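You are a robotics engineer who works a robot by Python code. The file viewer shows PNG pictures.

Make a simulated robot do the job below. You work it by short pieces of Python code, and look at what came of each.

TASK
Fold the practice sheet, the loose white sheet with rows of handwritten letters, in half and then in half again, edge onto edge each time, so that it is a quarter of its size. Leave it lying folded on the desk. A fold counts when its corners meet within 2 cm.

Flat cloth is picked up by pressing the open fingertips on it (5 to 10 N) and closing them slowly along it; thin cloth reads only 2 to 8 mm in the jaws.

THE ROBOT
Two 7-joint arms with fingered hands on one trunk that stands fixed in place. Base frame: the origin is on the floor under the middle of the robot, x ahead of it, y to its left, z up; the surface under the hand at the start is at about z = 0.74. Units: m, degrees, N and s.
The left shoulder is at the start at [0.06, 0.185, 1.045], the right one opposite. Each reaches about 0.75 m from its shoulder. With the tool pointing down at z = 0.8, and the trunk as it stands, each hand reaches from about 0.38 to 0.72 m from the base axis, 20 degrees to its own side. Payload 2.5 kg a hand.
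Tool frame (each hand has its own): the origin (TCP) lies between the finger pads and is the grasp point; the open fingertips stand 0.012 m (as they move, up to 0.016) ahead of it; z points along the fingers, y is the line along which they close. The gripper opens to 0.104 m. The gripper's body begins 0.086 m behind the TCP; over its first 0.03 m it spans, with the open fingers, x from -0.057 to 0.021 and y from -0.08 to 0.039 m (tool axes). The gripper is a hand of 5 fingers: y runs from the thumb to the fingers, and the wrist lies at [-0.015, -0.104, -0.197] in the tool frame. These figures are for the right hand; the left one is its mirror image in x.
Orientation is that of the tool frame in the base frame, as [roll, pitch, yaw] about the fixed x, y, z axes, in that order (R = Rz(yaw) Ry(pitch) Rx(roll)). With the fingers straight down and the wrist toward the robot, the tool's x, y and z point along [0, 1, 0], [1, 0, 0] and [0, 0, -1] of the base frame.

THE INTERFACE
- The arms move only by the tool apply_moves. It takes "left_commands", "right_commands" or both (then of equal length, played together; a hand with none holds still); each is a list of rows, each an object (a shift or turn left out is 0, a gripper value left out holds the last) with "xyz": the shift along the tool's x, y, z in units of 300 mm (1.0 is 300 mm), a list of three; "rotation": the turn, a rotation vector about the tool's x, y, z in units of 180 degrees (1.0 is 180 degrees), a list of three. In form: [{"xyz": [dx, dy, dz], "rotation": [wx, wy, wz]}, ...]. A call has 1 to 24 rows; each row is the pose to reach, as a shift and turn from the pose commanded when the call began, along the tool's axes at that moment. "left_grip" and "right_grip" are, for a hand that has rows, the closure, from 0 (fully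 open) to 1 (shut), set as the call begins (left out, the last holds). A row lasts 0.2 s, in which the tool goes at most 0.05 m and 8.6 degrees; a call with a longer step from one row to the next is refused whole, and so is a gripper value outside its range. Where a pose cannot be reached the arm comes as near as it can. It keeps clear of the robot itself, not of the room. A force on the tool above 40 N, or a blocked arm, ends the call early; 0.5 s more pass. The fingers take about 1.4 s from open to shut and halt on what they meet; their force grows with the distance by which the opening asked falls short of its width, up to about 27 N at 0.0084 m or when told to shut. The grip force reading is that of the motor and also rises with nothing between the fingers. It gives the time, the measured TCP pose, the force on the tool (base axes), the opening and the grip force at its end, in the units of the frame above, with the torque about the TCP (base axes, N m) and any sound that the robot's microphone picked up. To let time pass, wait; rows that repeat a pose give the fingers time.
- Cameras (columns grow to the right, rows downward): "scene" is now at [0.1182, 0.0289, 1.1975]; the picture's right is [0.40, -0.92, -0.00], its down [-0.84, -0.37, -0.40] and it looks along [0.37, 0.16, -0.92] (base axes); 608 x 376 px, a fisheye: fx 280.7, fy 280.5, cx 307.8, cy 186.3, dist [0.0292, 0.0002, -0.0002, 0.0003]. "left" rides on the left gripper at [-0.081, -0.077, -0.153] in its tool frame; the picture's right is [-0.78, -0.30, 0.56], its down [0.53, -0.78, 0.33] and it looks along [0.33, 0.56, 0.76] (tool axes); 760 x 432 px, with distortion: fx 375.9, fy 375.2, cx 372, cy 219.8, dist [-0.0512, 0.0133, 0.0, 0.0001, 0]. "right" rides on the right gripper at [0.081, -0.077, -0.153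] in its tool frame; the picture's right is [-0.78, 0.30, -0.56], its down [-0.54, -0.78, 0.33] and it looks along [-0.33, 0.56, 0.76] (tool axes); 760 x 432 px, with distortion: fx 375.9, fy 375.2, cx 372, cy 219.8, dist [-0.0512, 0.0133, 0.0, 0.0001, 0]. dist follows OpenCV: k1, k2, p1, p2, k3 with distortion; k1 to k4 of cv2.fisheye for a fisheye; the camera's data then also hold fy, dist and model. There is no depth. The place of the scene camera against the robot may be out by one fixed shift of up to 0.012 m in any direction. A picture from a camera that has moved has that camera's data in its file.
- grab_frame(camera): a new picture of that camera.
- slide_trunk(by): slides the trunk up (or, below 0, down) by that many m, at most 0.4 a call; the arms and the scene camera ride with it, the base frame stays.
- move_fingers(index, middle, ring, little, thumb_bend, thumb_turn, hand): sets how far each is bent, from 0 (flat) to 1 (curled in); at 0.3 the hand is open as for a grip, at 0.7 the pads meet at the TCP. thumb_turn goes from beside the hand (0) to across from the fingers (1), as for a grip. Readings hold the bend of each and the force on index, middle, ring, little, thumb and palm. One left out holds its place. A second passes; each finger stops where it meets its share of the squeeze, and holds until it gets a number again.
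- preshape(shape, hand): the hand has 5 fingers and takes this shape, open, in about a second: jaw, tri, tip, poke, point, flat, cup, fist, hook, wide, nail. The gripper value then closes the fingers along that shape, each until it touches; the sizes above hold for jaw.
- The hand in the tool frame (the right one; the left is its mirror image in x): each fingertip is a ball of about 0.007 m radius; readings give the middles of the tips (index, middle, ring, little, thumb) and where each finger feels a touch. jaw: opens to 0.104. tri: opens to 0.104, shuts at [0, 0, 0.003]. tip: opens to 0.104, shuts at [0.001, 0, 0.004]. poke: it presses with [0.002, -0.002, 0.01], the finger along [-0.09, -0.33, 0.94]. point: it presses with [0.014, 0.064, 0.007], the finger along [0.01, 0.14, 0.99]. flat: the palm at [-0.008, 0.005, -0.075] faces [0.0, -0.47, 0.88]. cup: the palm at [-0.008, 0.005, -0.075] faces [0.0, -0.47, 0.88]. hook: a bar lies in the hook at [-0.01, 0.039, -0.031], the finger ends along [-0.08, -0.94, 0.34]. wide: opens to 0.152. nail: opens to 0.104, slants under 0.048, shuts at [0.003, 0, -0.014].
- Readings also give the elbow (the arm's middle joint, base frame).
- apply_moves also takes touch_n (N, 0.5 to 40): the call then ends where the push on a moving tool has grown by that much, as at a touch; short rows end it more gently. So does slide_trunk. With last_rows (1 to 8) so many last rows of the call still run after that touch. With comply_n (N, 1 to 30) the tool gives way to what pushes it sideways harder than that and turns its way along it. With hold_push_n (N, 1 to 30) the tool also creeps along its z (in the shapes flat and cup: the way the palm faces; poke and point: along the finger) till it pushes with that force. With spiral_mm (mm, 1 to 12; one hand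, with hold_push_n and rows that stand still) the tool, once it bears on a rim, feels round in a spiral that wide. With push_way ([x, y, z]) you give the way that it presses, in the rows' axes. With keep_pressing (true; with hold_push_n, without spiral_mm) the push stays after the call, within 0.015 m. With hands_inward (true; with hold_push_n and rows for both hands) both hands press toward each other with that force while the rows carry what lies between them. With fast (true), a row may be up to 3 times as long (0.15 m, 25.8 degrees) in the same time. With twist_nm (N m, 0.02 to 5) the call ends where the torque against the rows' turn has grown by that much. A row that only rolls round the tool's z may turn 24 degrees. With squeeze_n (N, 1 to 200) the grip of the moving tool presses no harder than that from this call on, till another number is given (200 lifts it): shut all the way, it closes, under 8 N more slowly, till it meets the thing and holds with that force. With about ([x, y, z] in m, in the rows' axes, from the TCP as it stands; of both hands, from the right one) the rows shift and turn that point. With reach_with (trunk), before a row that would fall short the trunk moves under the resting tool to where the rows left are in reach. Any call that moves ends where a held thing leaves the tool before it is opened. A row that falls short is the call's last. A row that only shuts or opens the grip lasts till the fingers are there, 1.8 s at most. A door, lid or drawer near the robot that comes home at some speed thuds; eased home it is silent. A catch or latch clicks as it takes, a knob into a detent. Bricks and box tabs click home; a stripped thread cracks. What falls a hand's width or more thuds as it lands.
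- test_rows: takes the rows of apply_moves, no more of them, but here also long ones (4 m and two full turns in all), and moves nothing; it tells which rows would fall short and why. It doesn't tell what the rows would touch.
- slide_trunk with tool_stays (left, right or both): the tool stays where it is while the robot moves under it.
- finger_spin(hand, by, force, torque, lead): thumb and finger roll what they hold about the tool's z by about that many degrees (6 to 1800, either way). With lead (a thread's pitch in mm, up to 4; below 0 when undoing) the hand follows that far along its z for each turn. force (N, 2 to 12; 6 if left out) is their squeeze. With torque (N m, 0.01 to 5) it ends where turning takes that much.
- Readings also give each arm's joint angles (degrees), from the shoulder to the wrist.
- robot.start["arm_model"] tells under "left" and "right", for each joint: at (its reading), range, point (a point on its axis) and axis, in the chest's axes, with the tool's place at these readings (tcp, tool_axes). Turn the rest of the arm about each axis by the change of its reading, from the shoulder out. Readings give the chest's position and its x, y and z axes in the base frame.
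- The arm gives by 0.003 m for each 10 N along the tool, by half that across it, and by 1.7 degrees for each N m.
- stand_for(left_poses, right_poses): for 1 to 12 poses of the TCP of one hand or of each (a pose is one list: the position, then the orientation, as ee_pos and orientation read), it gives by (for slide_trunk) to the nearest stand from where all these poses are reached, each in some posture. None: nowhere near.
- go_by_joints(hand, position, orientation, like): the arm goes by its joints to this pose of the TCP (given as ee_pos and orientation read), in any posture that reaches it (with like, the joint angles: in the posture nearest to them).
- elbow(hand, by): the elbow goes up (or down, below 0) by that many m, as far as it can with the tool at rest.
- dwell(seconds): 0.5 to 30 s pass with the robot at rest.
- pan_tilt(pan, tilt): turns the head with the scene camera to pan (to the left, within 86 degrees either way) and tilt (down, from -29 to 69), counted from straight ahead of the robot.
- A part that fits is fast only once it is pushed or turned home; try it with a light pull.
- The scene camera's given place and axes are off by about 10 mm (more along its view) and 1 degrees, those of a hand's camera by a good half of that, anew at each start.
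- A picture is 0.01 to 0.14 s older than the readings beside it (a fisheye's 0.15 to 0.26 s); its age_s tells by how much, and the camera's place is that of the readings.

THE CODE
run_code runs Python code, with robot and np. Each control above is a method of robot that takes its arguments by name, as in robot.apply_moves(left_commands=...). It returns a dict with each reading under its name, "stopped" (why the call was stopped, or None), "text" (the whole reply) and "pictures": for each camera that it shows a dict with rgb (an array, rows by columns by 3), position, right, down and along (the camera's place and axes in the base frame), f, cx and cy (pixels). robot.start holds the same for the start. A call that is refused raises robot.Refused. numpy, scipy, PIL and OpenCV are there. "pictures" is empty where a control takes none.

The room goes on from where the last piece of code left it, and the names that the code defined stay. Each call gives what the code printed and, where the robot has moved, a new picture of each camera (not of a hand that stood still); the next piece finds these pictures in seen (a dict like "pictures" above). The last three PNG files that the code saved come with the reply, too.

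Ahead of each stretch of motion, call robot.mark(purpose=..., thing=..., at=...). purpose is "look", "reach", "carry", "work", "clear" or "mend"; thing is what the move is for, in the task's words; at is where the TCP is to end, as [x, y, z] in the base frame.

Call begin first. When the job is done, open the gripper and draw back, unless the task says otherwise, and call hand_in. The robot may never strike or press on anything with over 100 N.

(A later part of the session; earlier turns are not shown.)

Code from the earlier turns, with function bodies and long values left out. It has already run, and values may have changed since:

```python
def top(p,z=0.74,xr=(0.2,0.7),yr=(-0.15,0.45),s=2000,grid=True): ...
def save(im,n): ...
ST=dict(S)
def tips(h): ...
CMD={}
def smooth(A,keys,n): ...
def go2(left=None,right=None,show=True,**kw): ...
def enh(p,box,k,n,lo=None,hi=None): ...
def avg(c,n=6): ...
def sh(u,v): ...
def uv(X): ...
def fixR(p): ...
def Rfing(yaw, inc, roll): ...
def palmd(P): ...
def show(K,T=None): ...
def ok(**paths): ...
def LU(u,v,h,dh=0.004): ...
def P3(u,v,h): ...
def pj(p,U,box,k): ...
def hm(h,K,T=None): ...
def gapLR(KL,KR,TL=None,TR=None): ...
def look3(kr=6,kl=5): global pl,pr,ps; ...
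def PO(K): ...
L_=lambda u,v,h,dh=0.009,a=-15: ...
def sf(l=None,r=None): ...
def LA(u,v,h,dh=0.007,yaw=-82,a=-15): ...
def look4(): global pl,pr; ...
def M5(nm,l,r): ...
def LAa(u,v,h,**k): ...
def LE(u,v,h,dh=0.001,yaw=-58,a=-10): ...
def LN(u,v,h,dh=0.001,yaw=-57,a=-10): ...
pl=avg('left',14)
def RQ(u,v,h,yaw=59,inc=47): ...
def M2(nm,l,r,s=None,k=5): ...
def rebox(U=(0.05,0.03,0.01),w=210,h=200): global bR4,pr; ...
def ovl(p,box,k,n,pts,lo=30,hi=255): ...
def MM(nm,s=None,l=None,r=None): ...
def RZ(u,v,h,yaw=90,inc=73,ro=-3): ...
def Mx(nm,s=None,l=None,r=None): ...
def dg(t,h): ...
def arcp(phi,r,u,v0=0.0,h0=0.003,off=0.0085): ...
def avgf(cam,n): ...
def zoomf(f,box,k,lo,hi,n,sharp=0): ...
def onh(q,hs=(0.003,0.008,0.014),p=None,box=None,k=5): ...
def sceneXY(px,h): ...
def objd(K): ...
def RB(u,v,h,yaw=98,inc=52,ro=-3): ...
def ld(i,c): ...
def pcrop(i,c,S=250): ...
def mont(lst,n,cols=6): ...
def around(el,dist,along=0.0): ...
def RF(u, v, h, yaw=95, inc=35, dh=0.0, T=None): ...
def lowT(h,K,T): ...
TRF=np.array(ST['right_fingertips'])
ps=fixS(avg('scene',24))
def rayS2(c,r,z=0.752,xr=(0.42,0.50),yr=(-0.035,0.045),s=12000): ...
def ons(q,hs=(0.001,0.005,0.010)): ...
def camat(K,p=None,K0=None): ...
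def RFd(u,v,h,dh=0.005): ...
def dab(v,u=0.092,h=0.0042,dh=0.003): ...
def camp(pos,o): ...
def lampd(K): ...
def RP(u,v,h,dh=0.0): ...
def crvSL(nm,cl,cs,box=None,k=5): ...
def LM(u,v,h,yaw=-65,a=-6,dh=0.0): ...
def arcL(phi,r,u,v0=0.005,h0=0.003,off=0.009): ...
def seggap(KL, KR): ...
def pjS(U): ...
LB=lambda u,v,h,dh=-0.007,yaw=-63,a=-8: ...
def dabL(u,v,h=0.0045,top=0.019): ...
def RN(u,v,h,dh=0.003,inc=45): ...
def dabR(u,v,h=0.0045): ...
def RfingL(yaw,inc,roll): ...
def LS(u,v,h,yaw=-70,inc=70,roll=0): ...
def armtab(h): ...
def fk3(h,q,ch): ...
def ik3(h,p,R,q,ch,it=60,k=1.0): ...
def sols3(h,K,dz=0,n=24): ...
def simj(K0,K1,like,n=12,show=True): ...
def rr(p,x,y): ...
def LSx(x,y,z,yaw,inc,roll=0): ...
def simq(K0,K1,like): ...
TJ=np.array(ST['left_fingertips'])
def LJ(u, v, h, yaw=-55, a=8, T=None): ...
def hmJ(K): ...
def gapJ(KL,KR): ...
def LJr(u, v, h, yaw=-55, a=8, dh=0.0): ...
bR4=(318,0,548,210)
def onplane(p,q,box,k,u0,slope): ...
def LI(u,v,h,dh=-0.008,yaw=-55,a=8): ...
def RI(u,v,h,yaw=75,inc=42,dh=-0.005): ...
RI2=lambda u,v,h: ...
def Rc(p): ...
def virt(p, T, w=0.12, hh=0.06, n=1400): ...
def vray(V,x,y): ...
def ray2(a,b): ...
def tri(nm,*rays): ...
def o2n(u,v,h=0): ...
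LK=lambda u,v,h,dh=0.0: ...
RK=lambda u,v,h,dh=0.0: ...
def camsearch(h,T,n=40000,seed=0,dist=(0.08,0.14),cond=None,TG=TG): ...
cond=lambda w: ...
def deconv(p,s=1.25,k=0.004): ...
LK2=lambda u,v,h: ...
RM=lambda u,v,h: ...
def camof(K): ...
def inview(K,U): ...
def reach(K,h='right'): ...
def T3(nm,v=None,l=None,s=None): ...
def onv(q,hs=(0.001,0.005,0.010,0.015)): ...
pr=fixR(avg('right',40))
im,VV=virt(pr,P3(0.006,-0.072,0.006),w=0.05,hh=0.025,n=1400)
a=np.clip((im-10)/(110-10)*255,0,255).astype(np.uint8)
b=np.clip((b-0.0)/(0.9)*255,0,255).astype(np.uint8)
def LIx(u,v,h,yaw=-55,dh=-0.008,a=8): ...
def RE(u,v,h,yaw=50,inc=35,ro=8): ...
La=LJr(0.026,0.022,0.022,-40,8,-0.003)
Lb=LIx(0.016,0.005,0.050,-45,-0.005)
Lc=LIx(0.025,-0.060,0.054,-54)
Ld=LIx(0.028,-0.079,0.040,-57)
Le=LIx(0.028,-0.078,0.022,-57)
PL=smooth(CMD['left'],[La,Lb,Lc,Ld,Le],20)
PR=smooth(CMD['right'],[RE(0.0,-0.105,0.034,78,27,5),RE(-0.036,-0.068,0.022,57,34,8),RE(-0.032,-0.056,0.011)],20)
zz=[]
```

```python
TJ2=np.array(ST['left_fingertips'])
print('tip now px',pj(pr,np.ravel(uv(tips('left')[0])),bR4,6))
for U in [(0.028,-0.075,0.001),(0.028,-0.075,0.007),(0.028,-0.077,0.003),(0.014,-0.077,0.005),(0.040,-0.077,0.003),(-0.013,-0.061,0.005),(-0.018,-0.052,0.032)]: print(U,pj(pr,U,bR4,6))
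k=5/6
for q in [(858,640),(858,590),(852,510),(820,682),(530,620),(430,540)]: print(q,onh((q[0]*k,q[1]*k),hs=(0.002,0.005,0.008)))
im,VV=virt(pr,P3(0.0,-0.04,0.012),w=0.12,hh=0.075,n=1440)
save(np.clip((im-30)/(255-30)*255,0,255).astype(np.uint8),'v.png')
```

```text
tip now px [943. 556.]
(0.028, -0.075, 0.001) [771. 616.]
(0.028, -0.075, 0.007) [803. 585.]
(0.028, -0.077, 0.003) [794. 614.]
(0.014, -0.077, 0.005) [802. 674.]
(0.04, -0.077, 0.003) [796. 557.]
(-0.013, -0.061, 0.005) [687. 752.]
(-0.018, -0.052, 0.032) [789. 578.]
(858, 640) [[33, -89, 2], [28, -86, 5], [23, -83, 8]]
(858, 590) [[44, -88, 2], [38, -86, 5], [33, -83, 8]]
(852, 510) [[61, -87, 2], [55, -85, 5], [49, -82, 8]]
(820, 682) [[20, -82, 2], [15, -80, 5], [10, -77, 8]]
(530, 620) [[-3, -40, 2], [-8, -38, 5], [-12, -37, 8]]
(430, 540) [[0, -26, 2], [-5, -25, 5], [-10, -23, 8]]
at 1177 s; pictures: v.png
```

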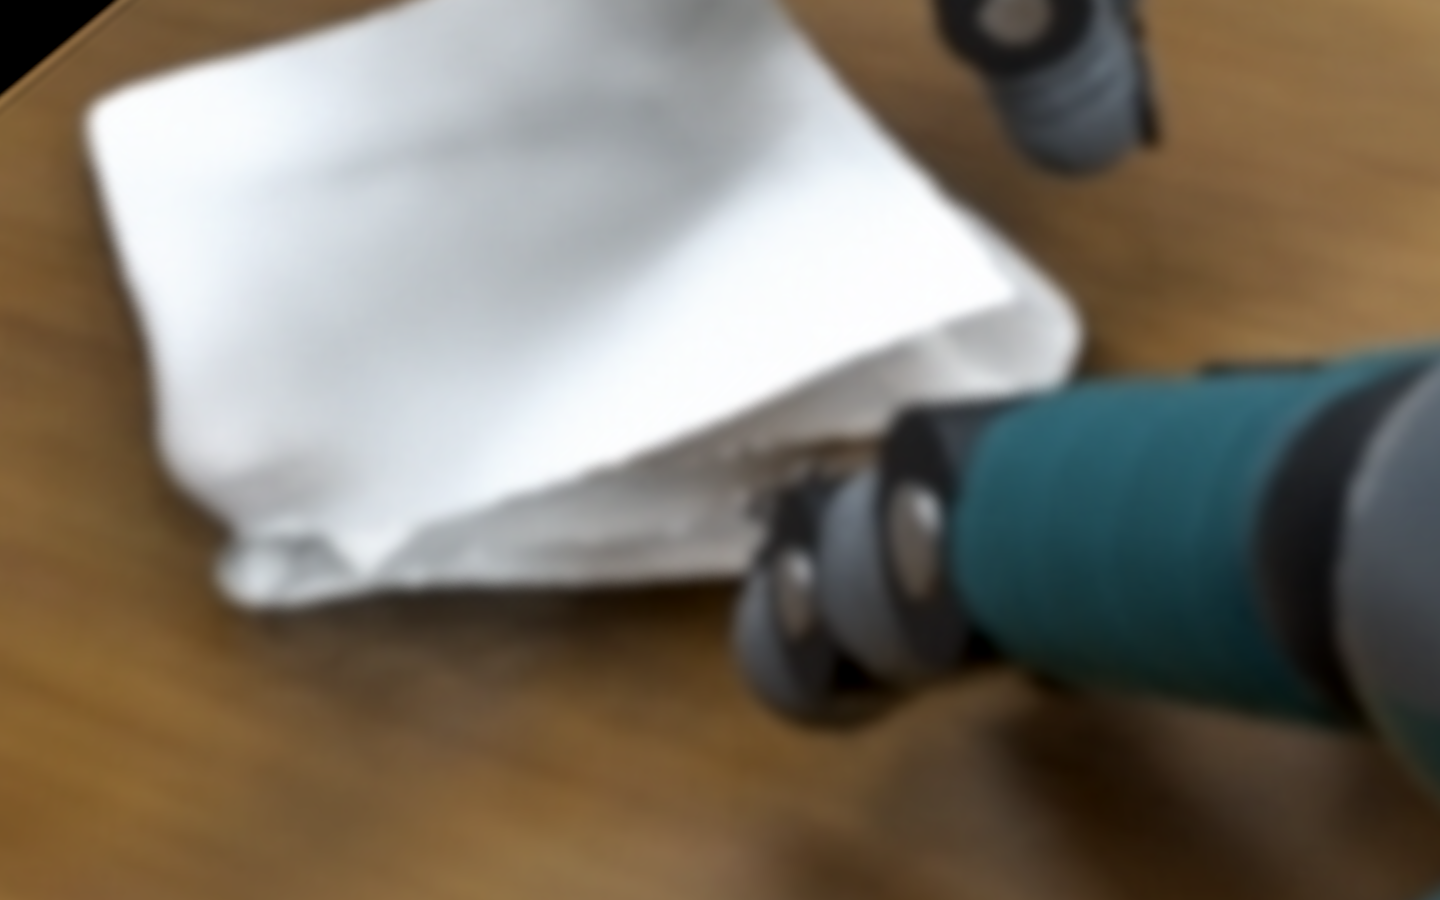

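```python
off=np.ravel(uv(tips('left')[0]))-np.ravel(uv(CMD['left'][0]+CMD['left'][1]@TJ[0])); print(off)
LIy=lambda u,v,h: LIx(u-off[0],v-off[1],h,-57)
P=smooth(CMD['left'],[LIy(0.029,-0.0785,0.014),LIy(0.030,-0.0775,0.0065)],6); ok(left=P)
robot.mark(purpose='mend',thing='practice sheet',at=[float(x) for x in P[-1][0]])
r=go2(left=P,touch_n=4)
look3()
```

```text
[-0.0042 -0.0051  0.0003]
stopped: None t 1178.8 chest [0.0033, 0.0, 1.0536]
left [0.4493, 0.0653, 0.7435] [172.2, -7.5, 32.9] F [0.2, 0.2, -0.2] w 0.1546 g 0.1 ff [0.0, 0.0, 0.0, 0.0, 0.0, 0.0] q [43.1, 45.5, -58.9, 109.9, 54.9, -49.9, -4.8]
R [[-0.0333, -0.0569, 0.0106]] L [[0.0322, -0.077, 0.0068], [0.0498, -0.0821, 0.009]]
at 1179 s; pictures: scene, left, r.png, s.png, l.png
```

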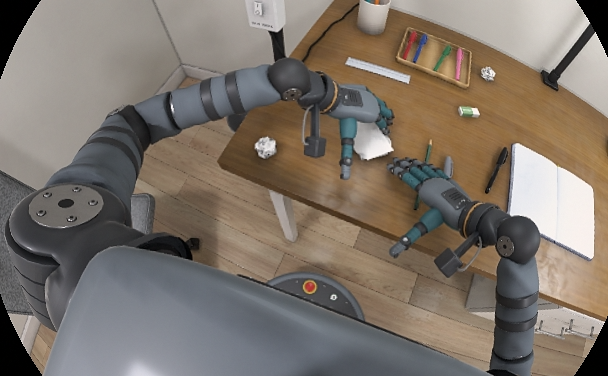

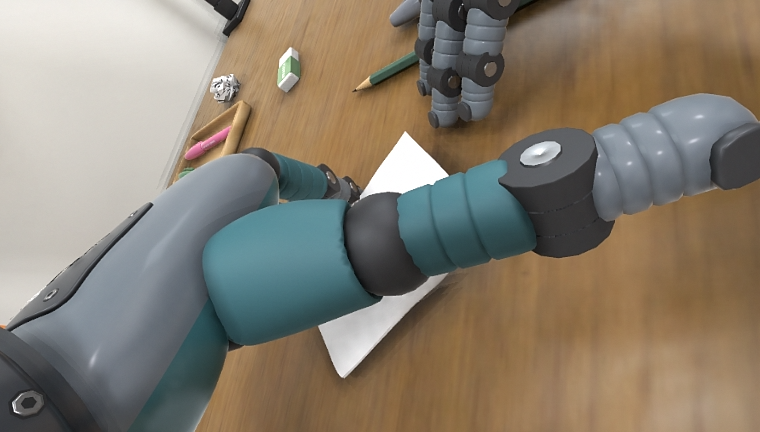

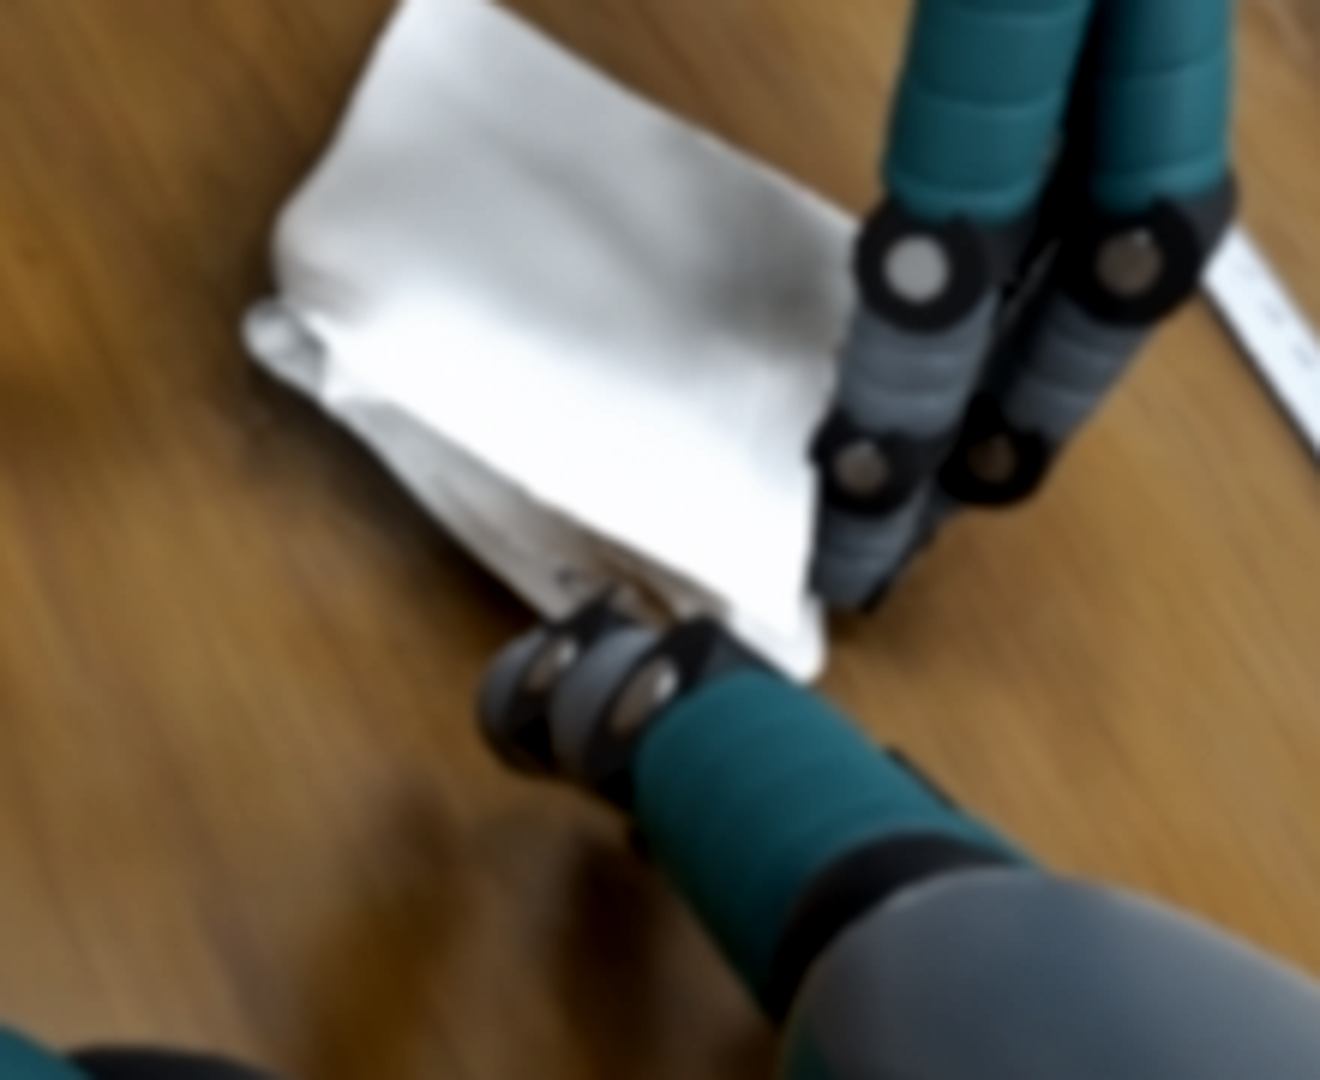

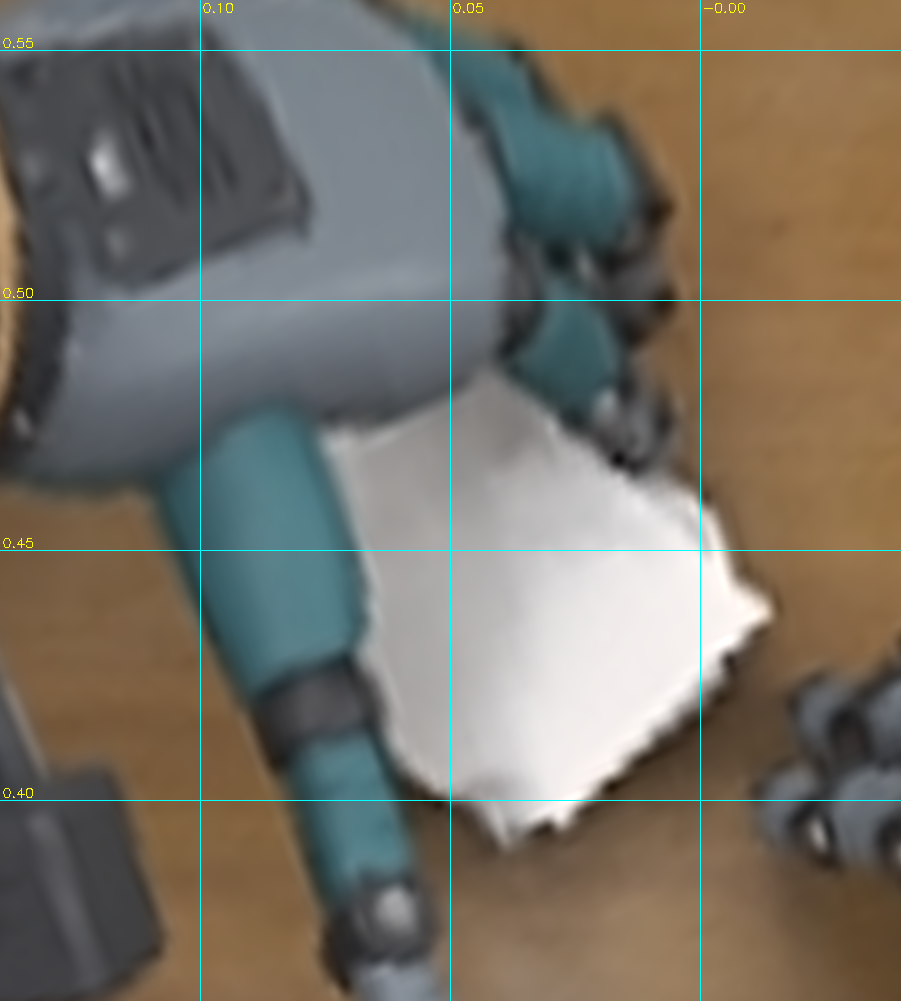

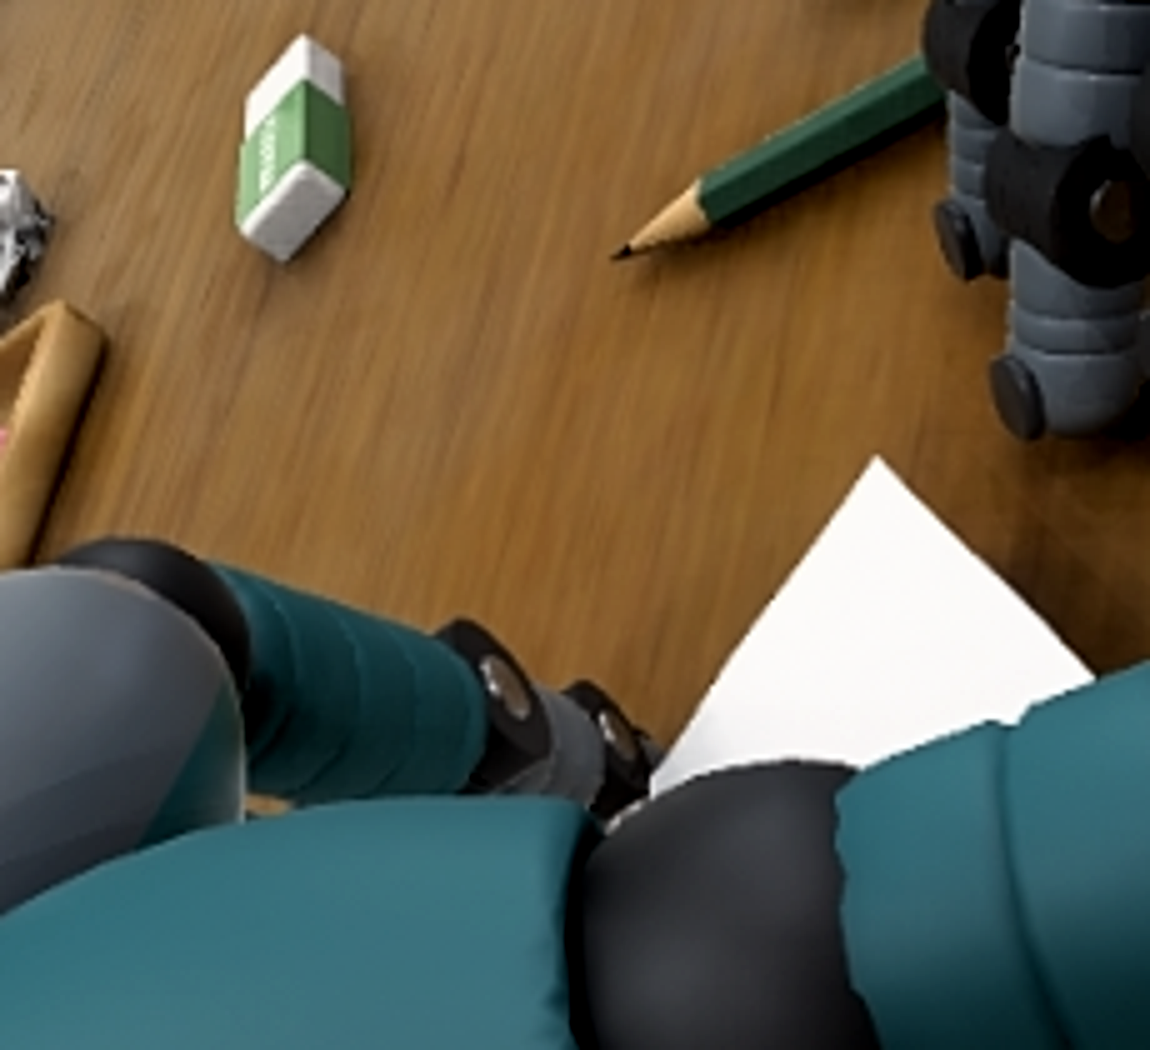

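```python
P=smooth(CMD['left'],[LIy(0.029,-0.0755,0.0055),LIy(0.029,-0.0750,0.0025)],5); ok(left=P)
robot.mark(purpose='mend',thing='practice sheet',at=[float(x) for x in P[-1][0]])
r=go2(left=P,touch_n=5)
look3()
```

```text
stopped: None t 1180.4 chest [0.0029, 0.0, 1.0537]
left [0.4461, 0.064, 0.7419] [171.7, -7.5, 32.9] F [-0.6, 0.3, 3.7] w 0.1551 g 1.0 ff [0.6, 0.8, 0.0, 0.1, 0.0, 0.0] q [42.3, 45.9, -58.9, 110.4, 54.3, -49.0, -4.6]
R [[-0.0333, -0.0568, 0.0106]] L [[0.0299, -0.0747, 0.007], [0.0477, -0.0799, 0.008]]
at 1181 s; pictures: scene, r.png, s.png, l.png
```

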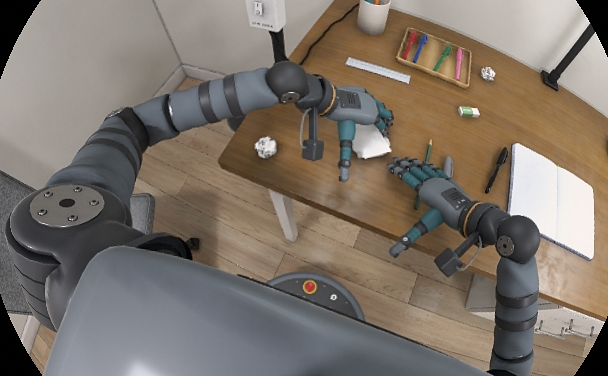

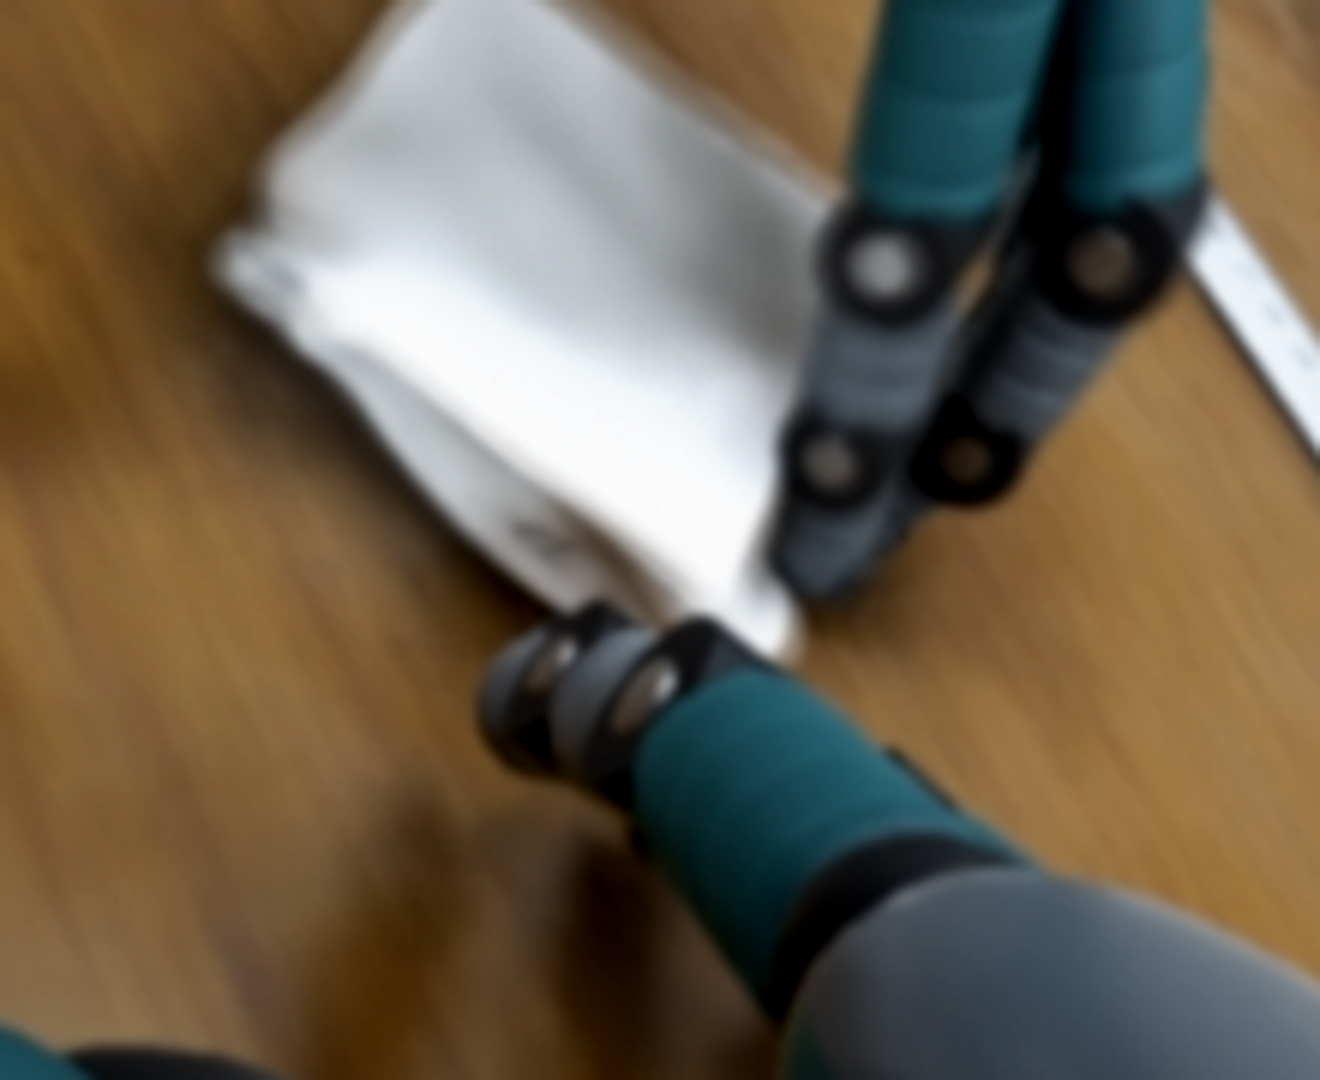

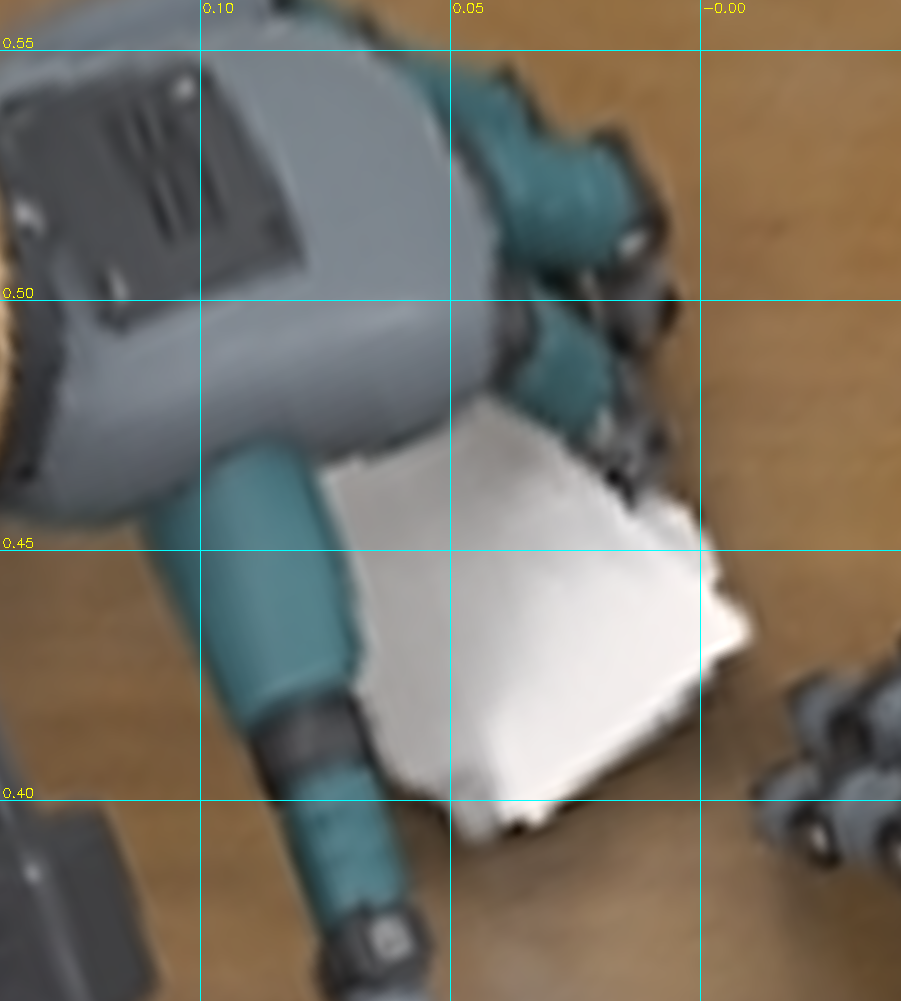

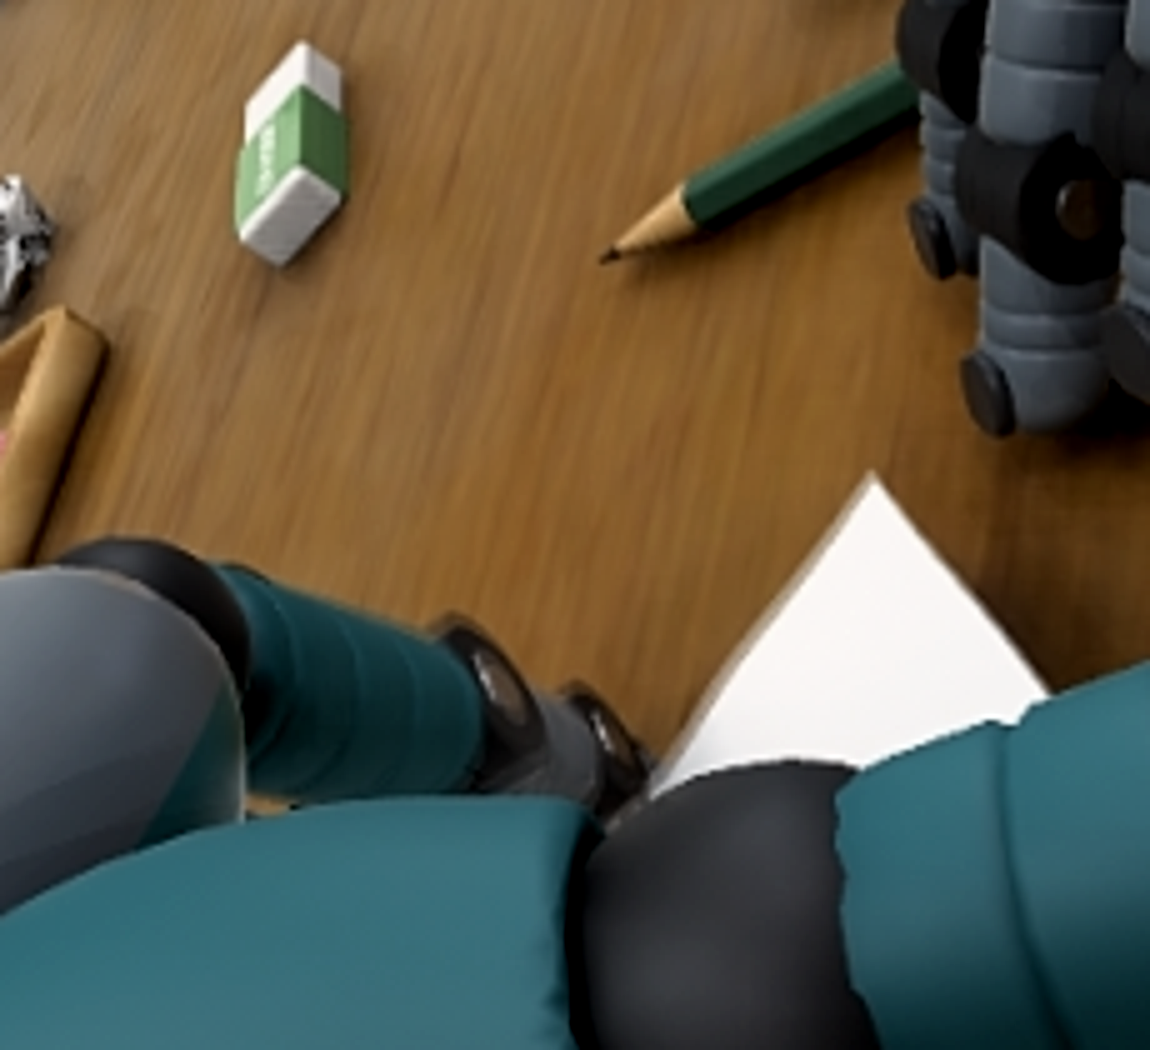

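```python
rebox((0.02,-0.04,0.012),220,180); look3()
im,VV=virt(pr,P3(0.005,-0.04,0.012),w=0.12,hh=0.075,n=1440)
save(np.clip((im-30)/(255-30)*255,0,255).astype(np.uint8),'l.png')
```

```text
(325, 0, 545, 180)
R [[-0.0333, -0.0568, 0.0106]] L [[0.0299, -0.0747, 0.007], [0.0477, -0.0799, 0.008]]
at 1181 s; pictures: r.png, s.png, l.png
```

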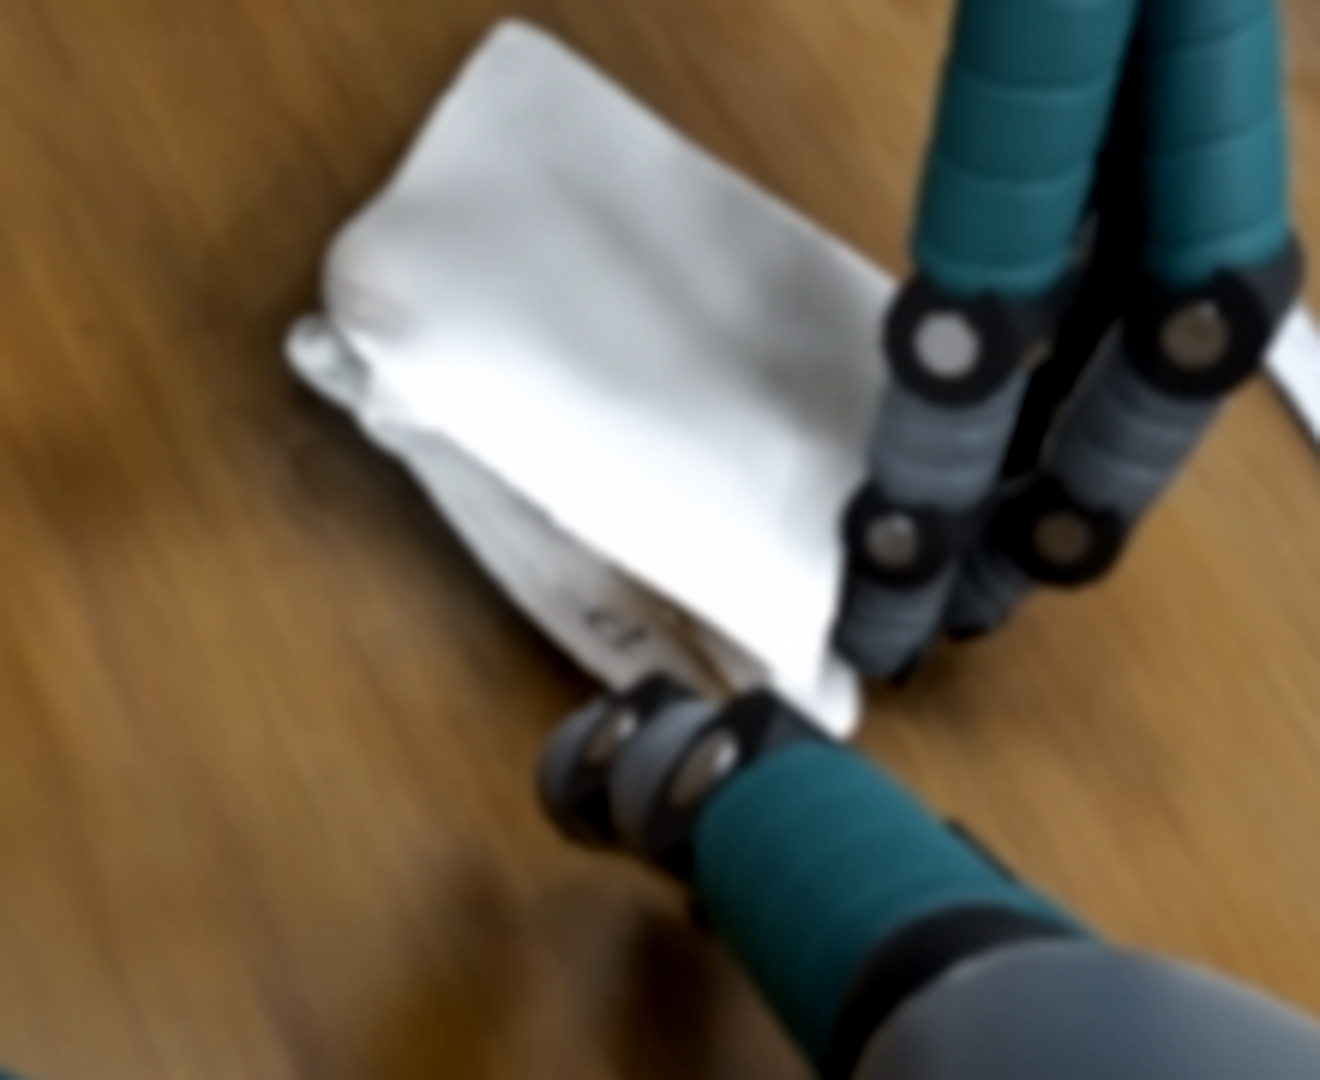

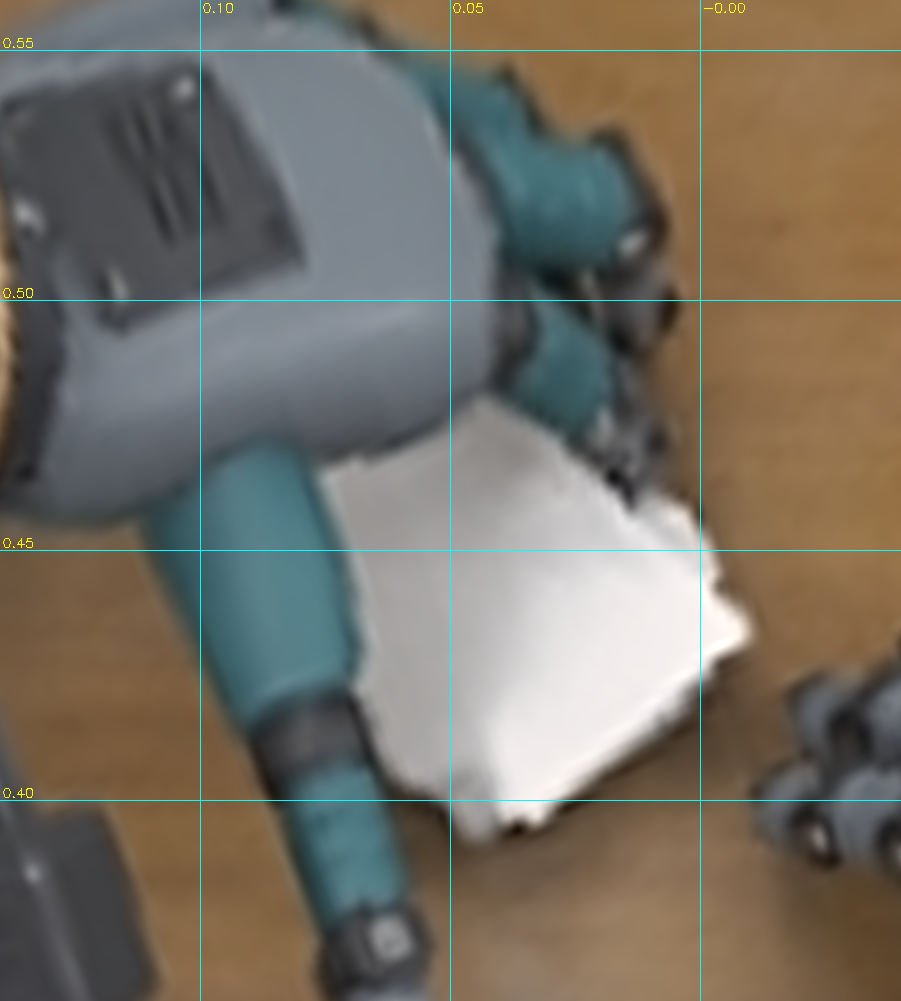

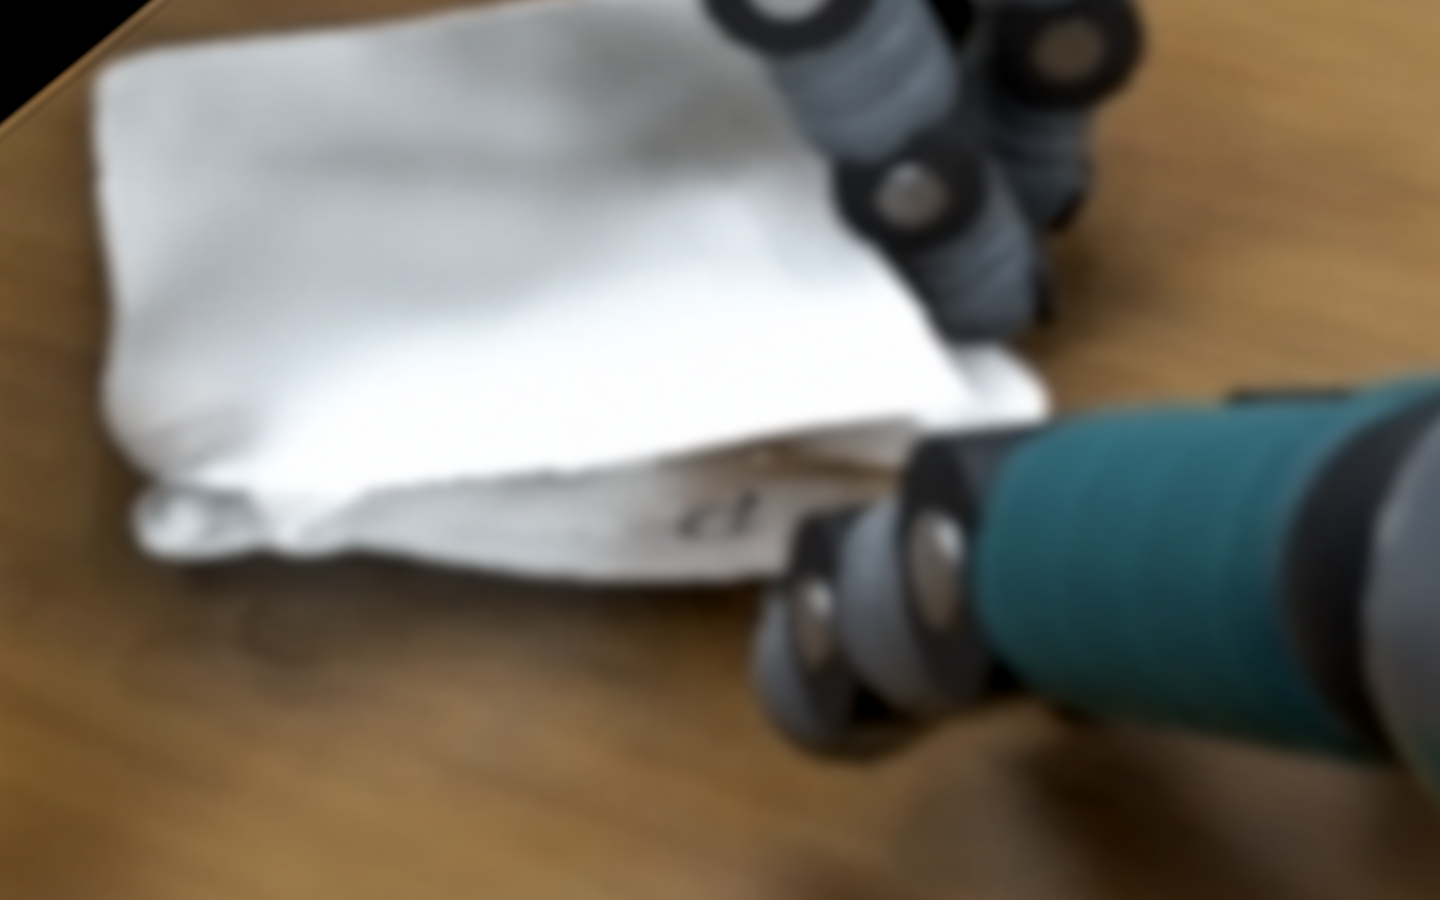

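```python
print(pjS(np.ravel(uv(tips('right')[1]))),pjS(np.ravel(uv(tips('right')[0]))),pjS(np.ravel(uv(tips('left')[0]))))
im=top(ps,0.745,(0.38,0.48),(-0.05,0.04),12000); save(im,'s.png')
print(ons((750,635),(0.015,0.022,0.03)),ons((700,692)),ons((660,722)))
for q in [(760,575),(600,582),(450,565)]: print(q,onv(q,(0.002,0.005,0.008)))
for yaw,inc in ((50,27),(55,27),(60,27),(45,30)):
    K=RE(-0.006,-0.052,0.008,yaw,inc,8); A,ra=hm('right',K); z=A[:,2]-0.74-ra; over=(A[:,1]<-0.07)&(A[:,0]>0.28)
    print(yaw,inc,reach(K),z[over].min().round(3),gapJ(CMD['left'],K)); show(K,TRF)
```

```text
[836. 693.] [797. 792.] [646. 434.]
[[-15, -52, 15], [-17, -48, 22], [-20, -44, 30]] [[-9, -45, 1], [-10, -43, 5], [-12, -40, 10]] [[-7, -35, 1], [-8, -33, 5], [-10, -31, 10]]
(760, 575) [[0, -42, 2], [-4, -40, 5], [-9, -39, 8]]
(600, 582) [[4, -29, 2], [-1, -28, 5], [-6, -26, 8]]
(450, 565) [[11, -18, 2], [6, -17, 5], [1, -15, 8]]
50 27 ok 0.01 0.024
[[-0.0155, -0.0293, 0.0137], [-0.006, -0.052, 0.008], [-0.0177, -0.0728, 0.0073], [-0.0422, -0.0925, 0.0147], [-0.159, 0.0718, 0.0607]]
55 27 ok 0.01 0.024
[[-0.0174, -0.0302, 0.0137], [-0.006, -0.052, 0.008], [-0.0158, -0.0737, 0.0073], [-0.0386, -0.0955, 0.0147], [-0.1692, 0.0579, 0.0607]]
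60 27 ok 0.01 0.024
[[-0.0193, -0.0313, 0.0137], [-0.006, -0.052, 0.008], [-0.0139, -0.0745, 0.0073], [-0.0346, -0.0982, 0.0147], [-0.1782, 0.0433, 0.0607]]
45 30 ok 0.013 0.024
[[-0.0132, -0.0286, 0.0142], [-0.006, -0.052, 0.008], [-0.0195, -0.0717, 0.0079], [-0.0452, -0.0892, 0.0165], [-0.1447, 0.0843, 0.0687]]
at 1181 s; pictures: scene, s.png
```

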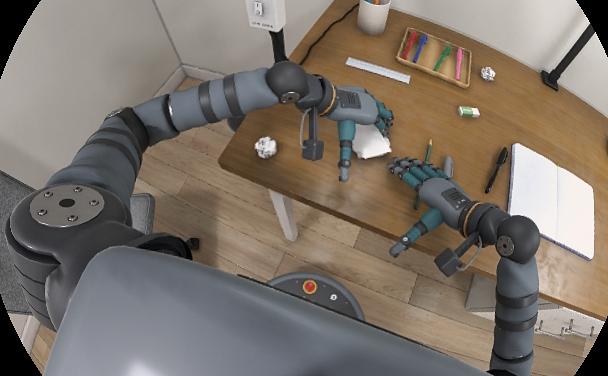

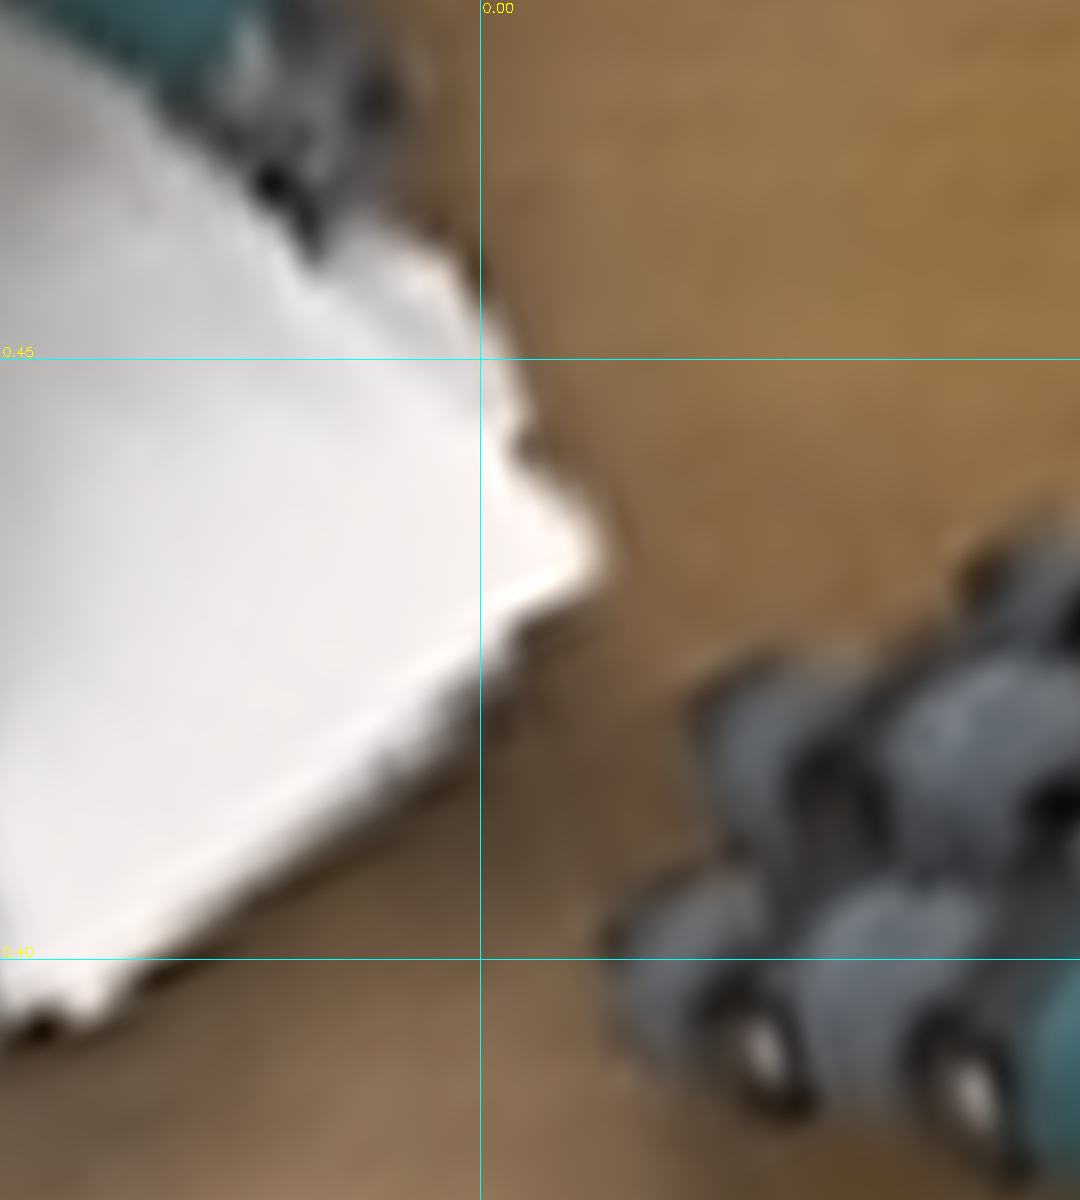

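```python
RP=lambda s,h=0.008: RE(-0.0175+0.85*s,-0.0505-0.52*s,h,45,30,5)
P=smooth(CMD['right'],[RE(-0.024,-0.050,0.0085,46,31,5),RP(0.0),RP(0.005)],9); ok(right=P)
robot.mark(purpose='mend',thing='practice sheet',at=[float(x) for x in P[-1][0]])
r=go2(right=P,touch_n=6)
print(ST['left_wrist_force'])
def lk():
    global VV
    look3(); im,VV=virt(pr,P3(0.005,-0.04,0.012),w=0.12,hh=0.075,n=1440)
    save(np.clip((im-30)/(255-30)*255,0,255).astype(np.uint8),'v.png'); save(top(ps,0.745,(0.38,0.48),(-0.04,0.07),9000),'s2.png'); enh(pl,(330,70,530,240),6,'l2.png',40,255)
lk()
```

```text
stopped: None t 1183.7 chest [0.002, 0.0002, 1.0556]
right [0.3429, -0.0675, 0.7129] [171.4, -3.5, 132.9] F [-0.2, -0.5, -0.6] w 0.1682 g 0.1 ff [0.0, 0.1, 0.0, 0.0, 0.0, 0.1] q [-9.1, 15.0, -10.3, 129.6, -146.0, 75.3, 160.3]
[-0.3, 0.3, 3.2]
R [[-0.013, -0.0523, 0.0069]] L [[0.0301, -0.0759, 0.0057], [0.0475, -0.0796, 0.0072]]
at 1184 s; pictures: scene, right, v.png, s2.png, l2.png
```

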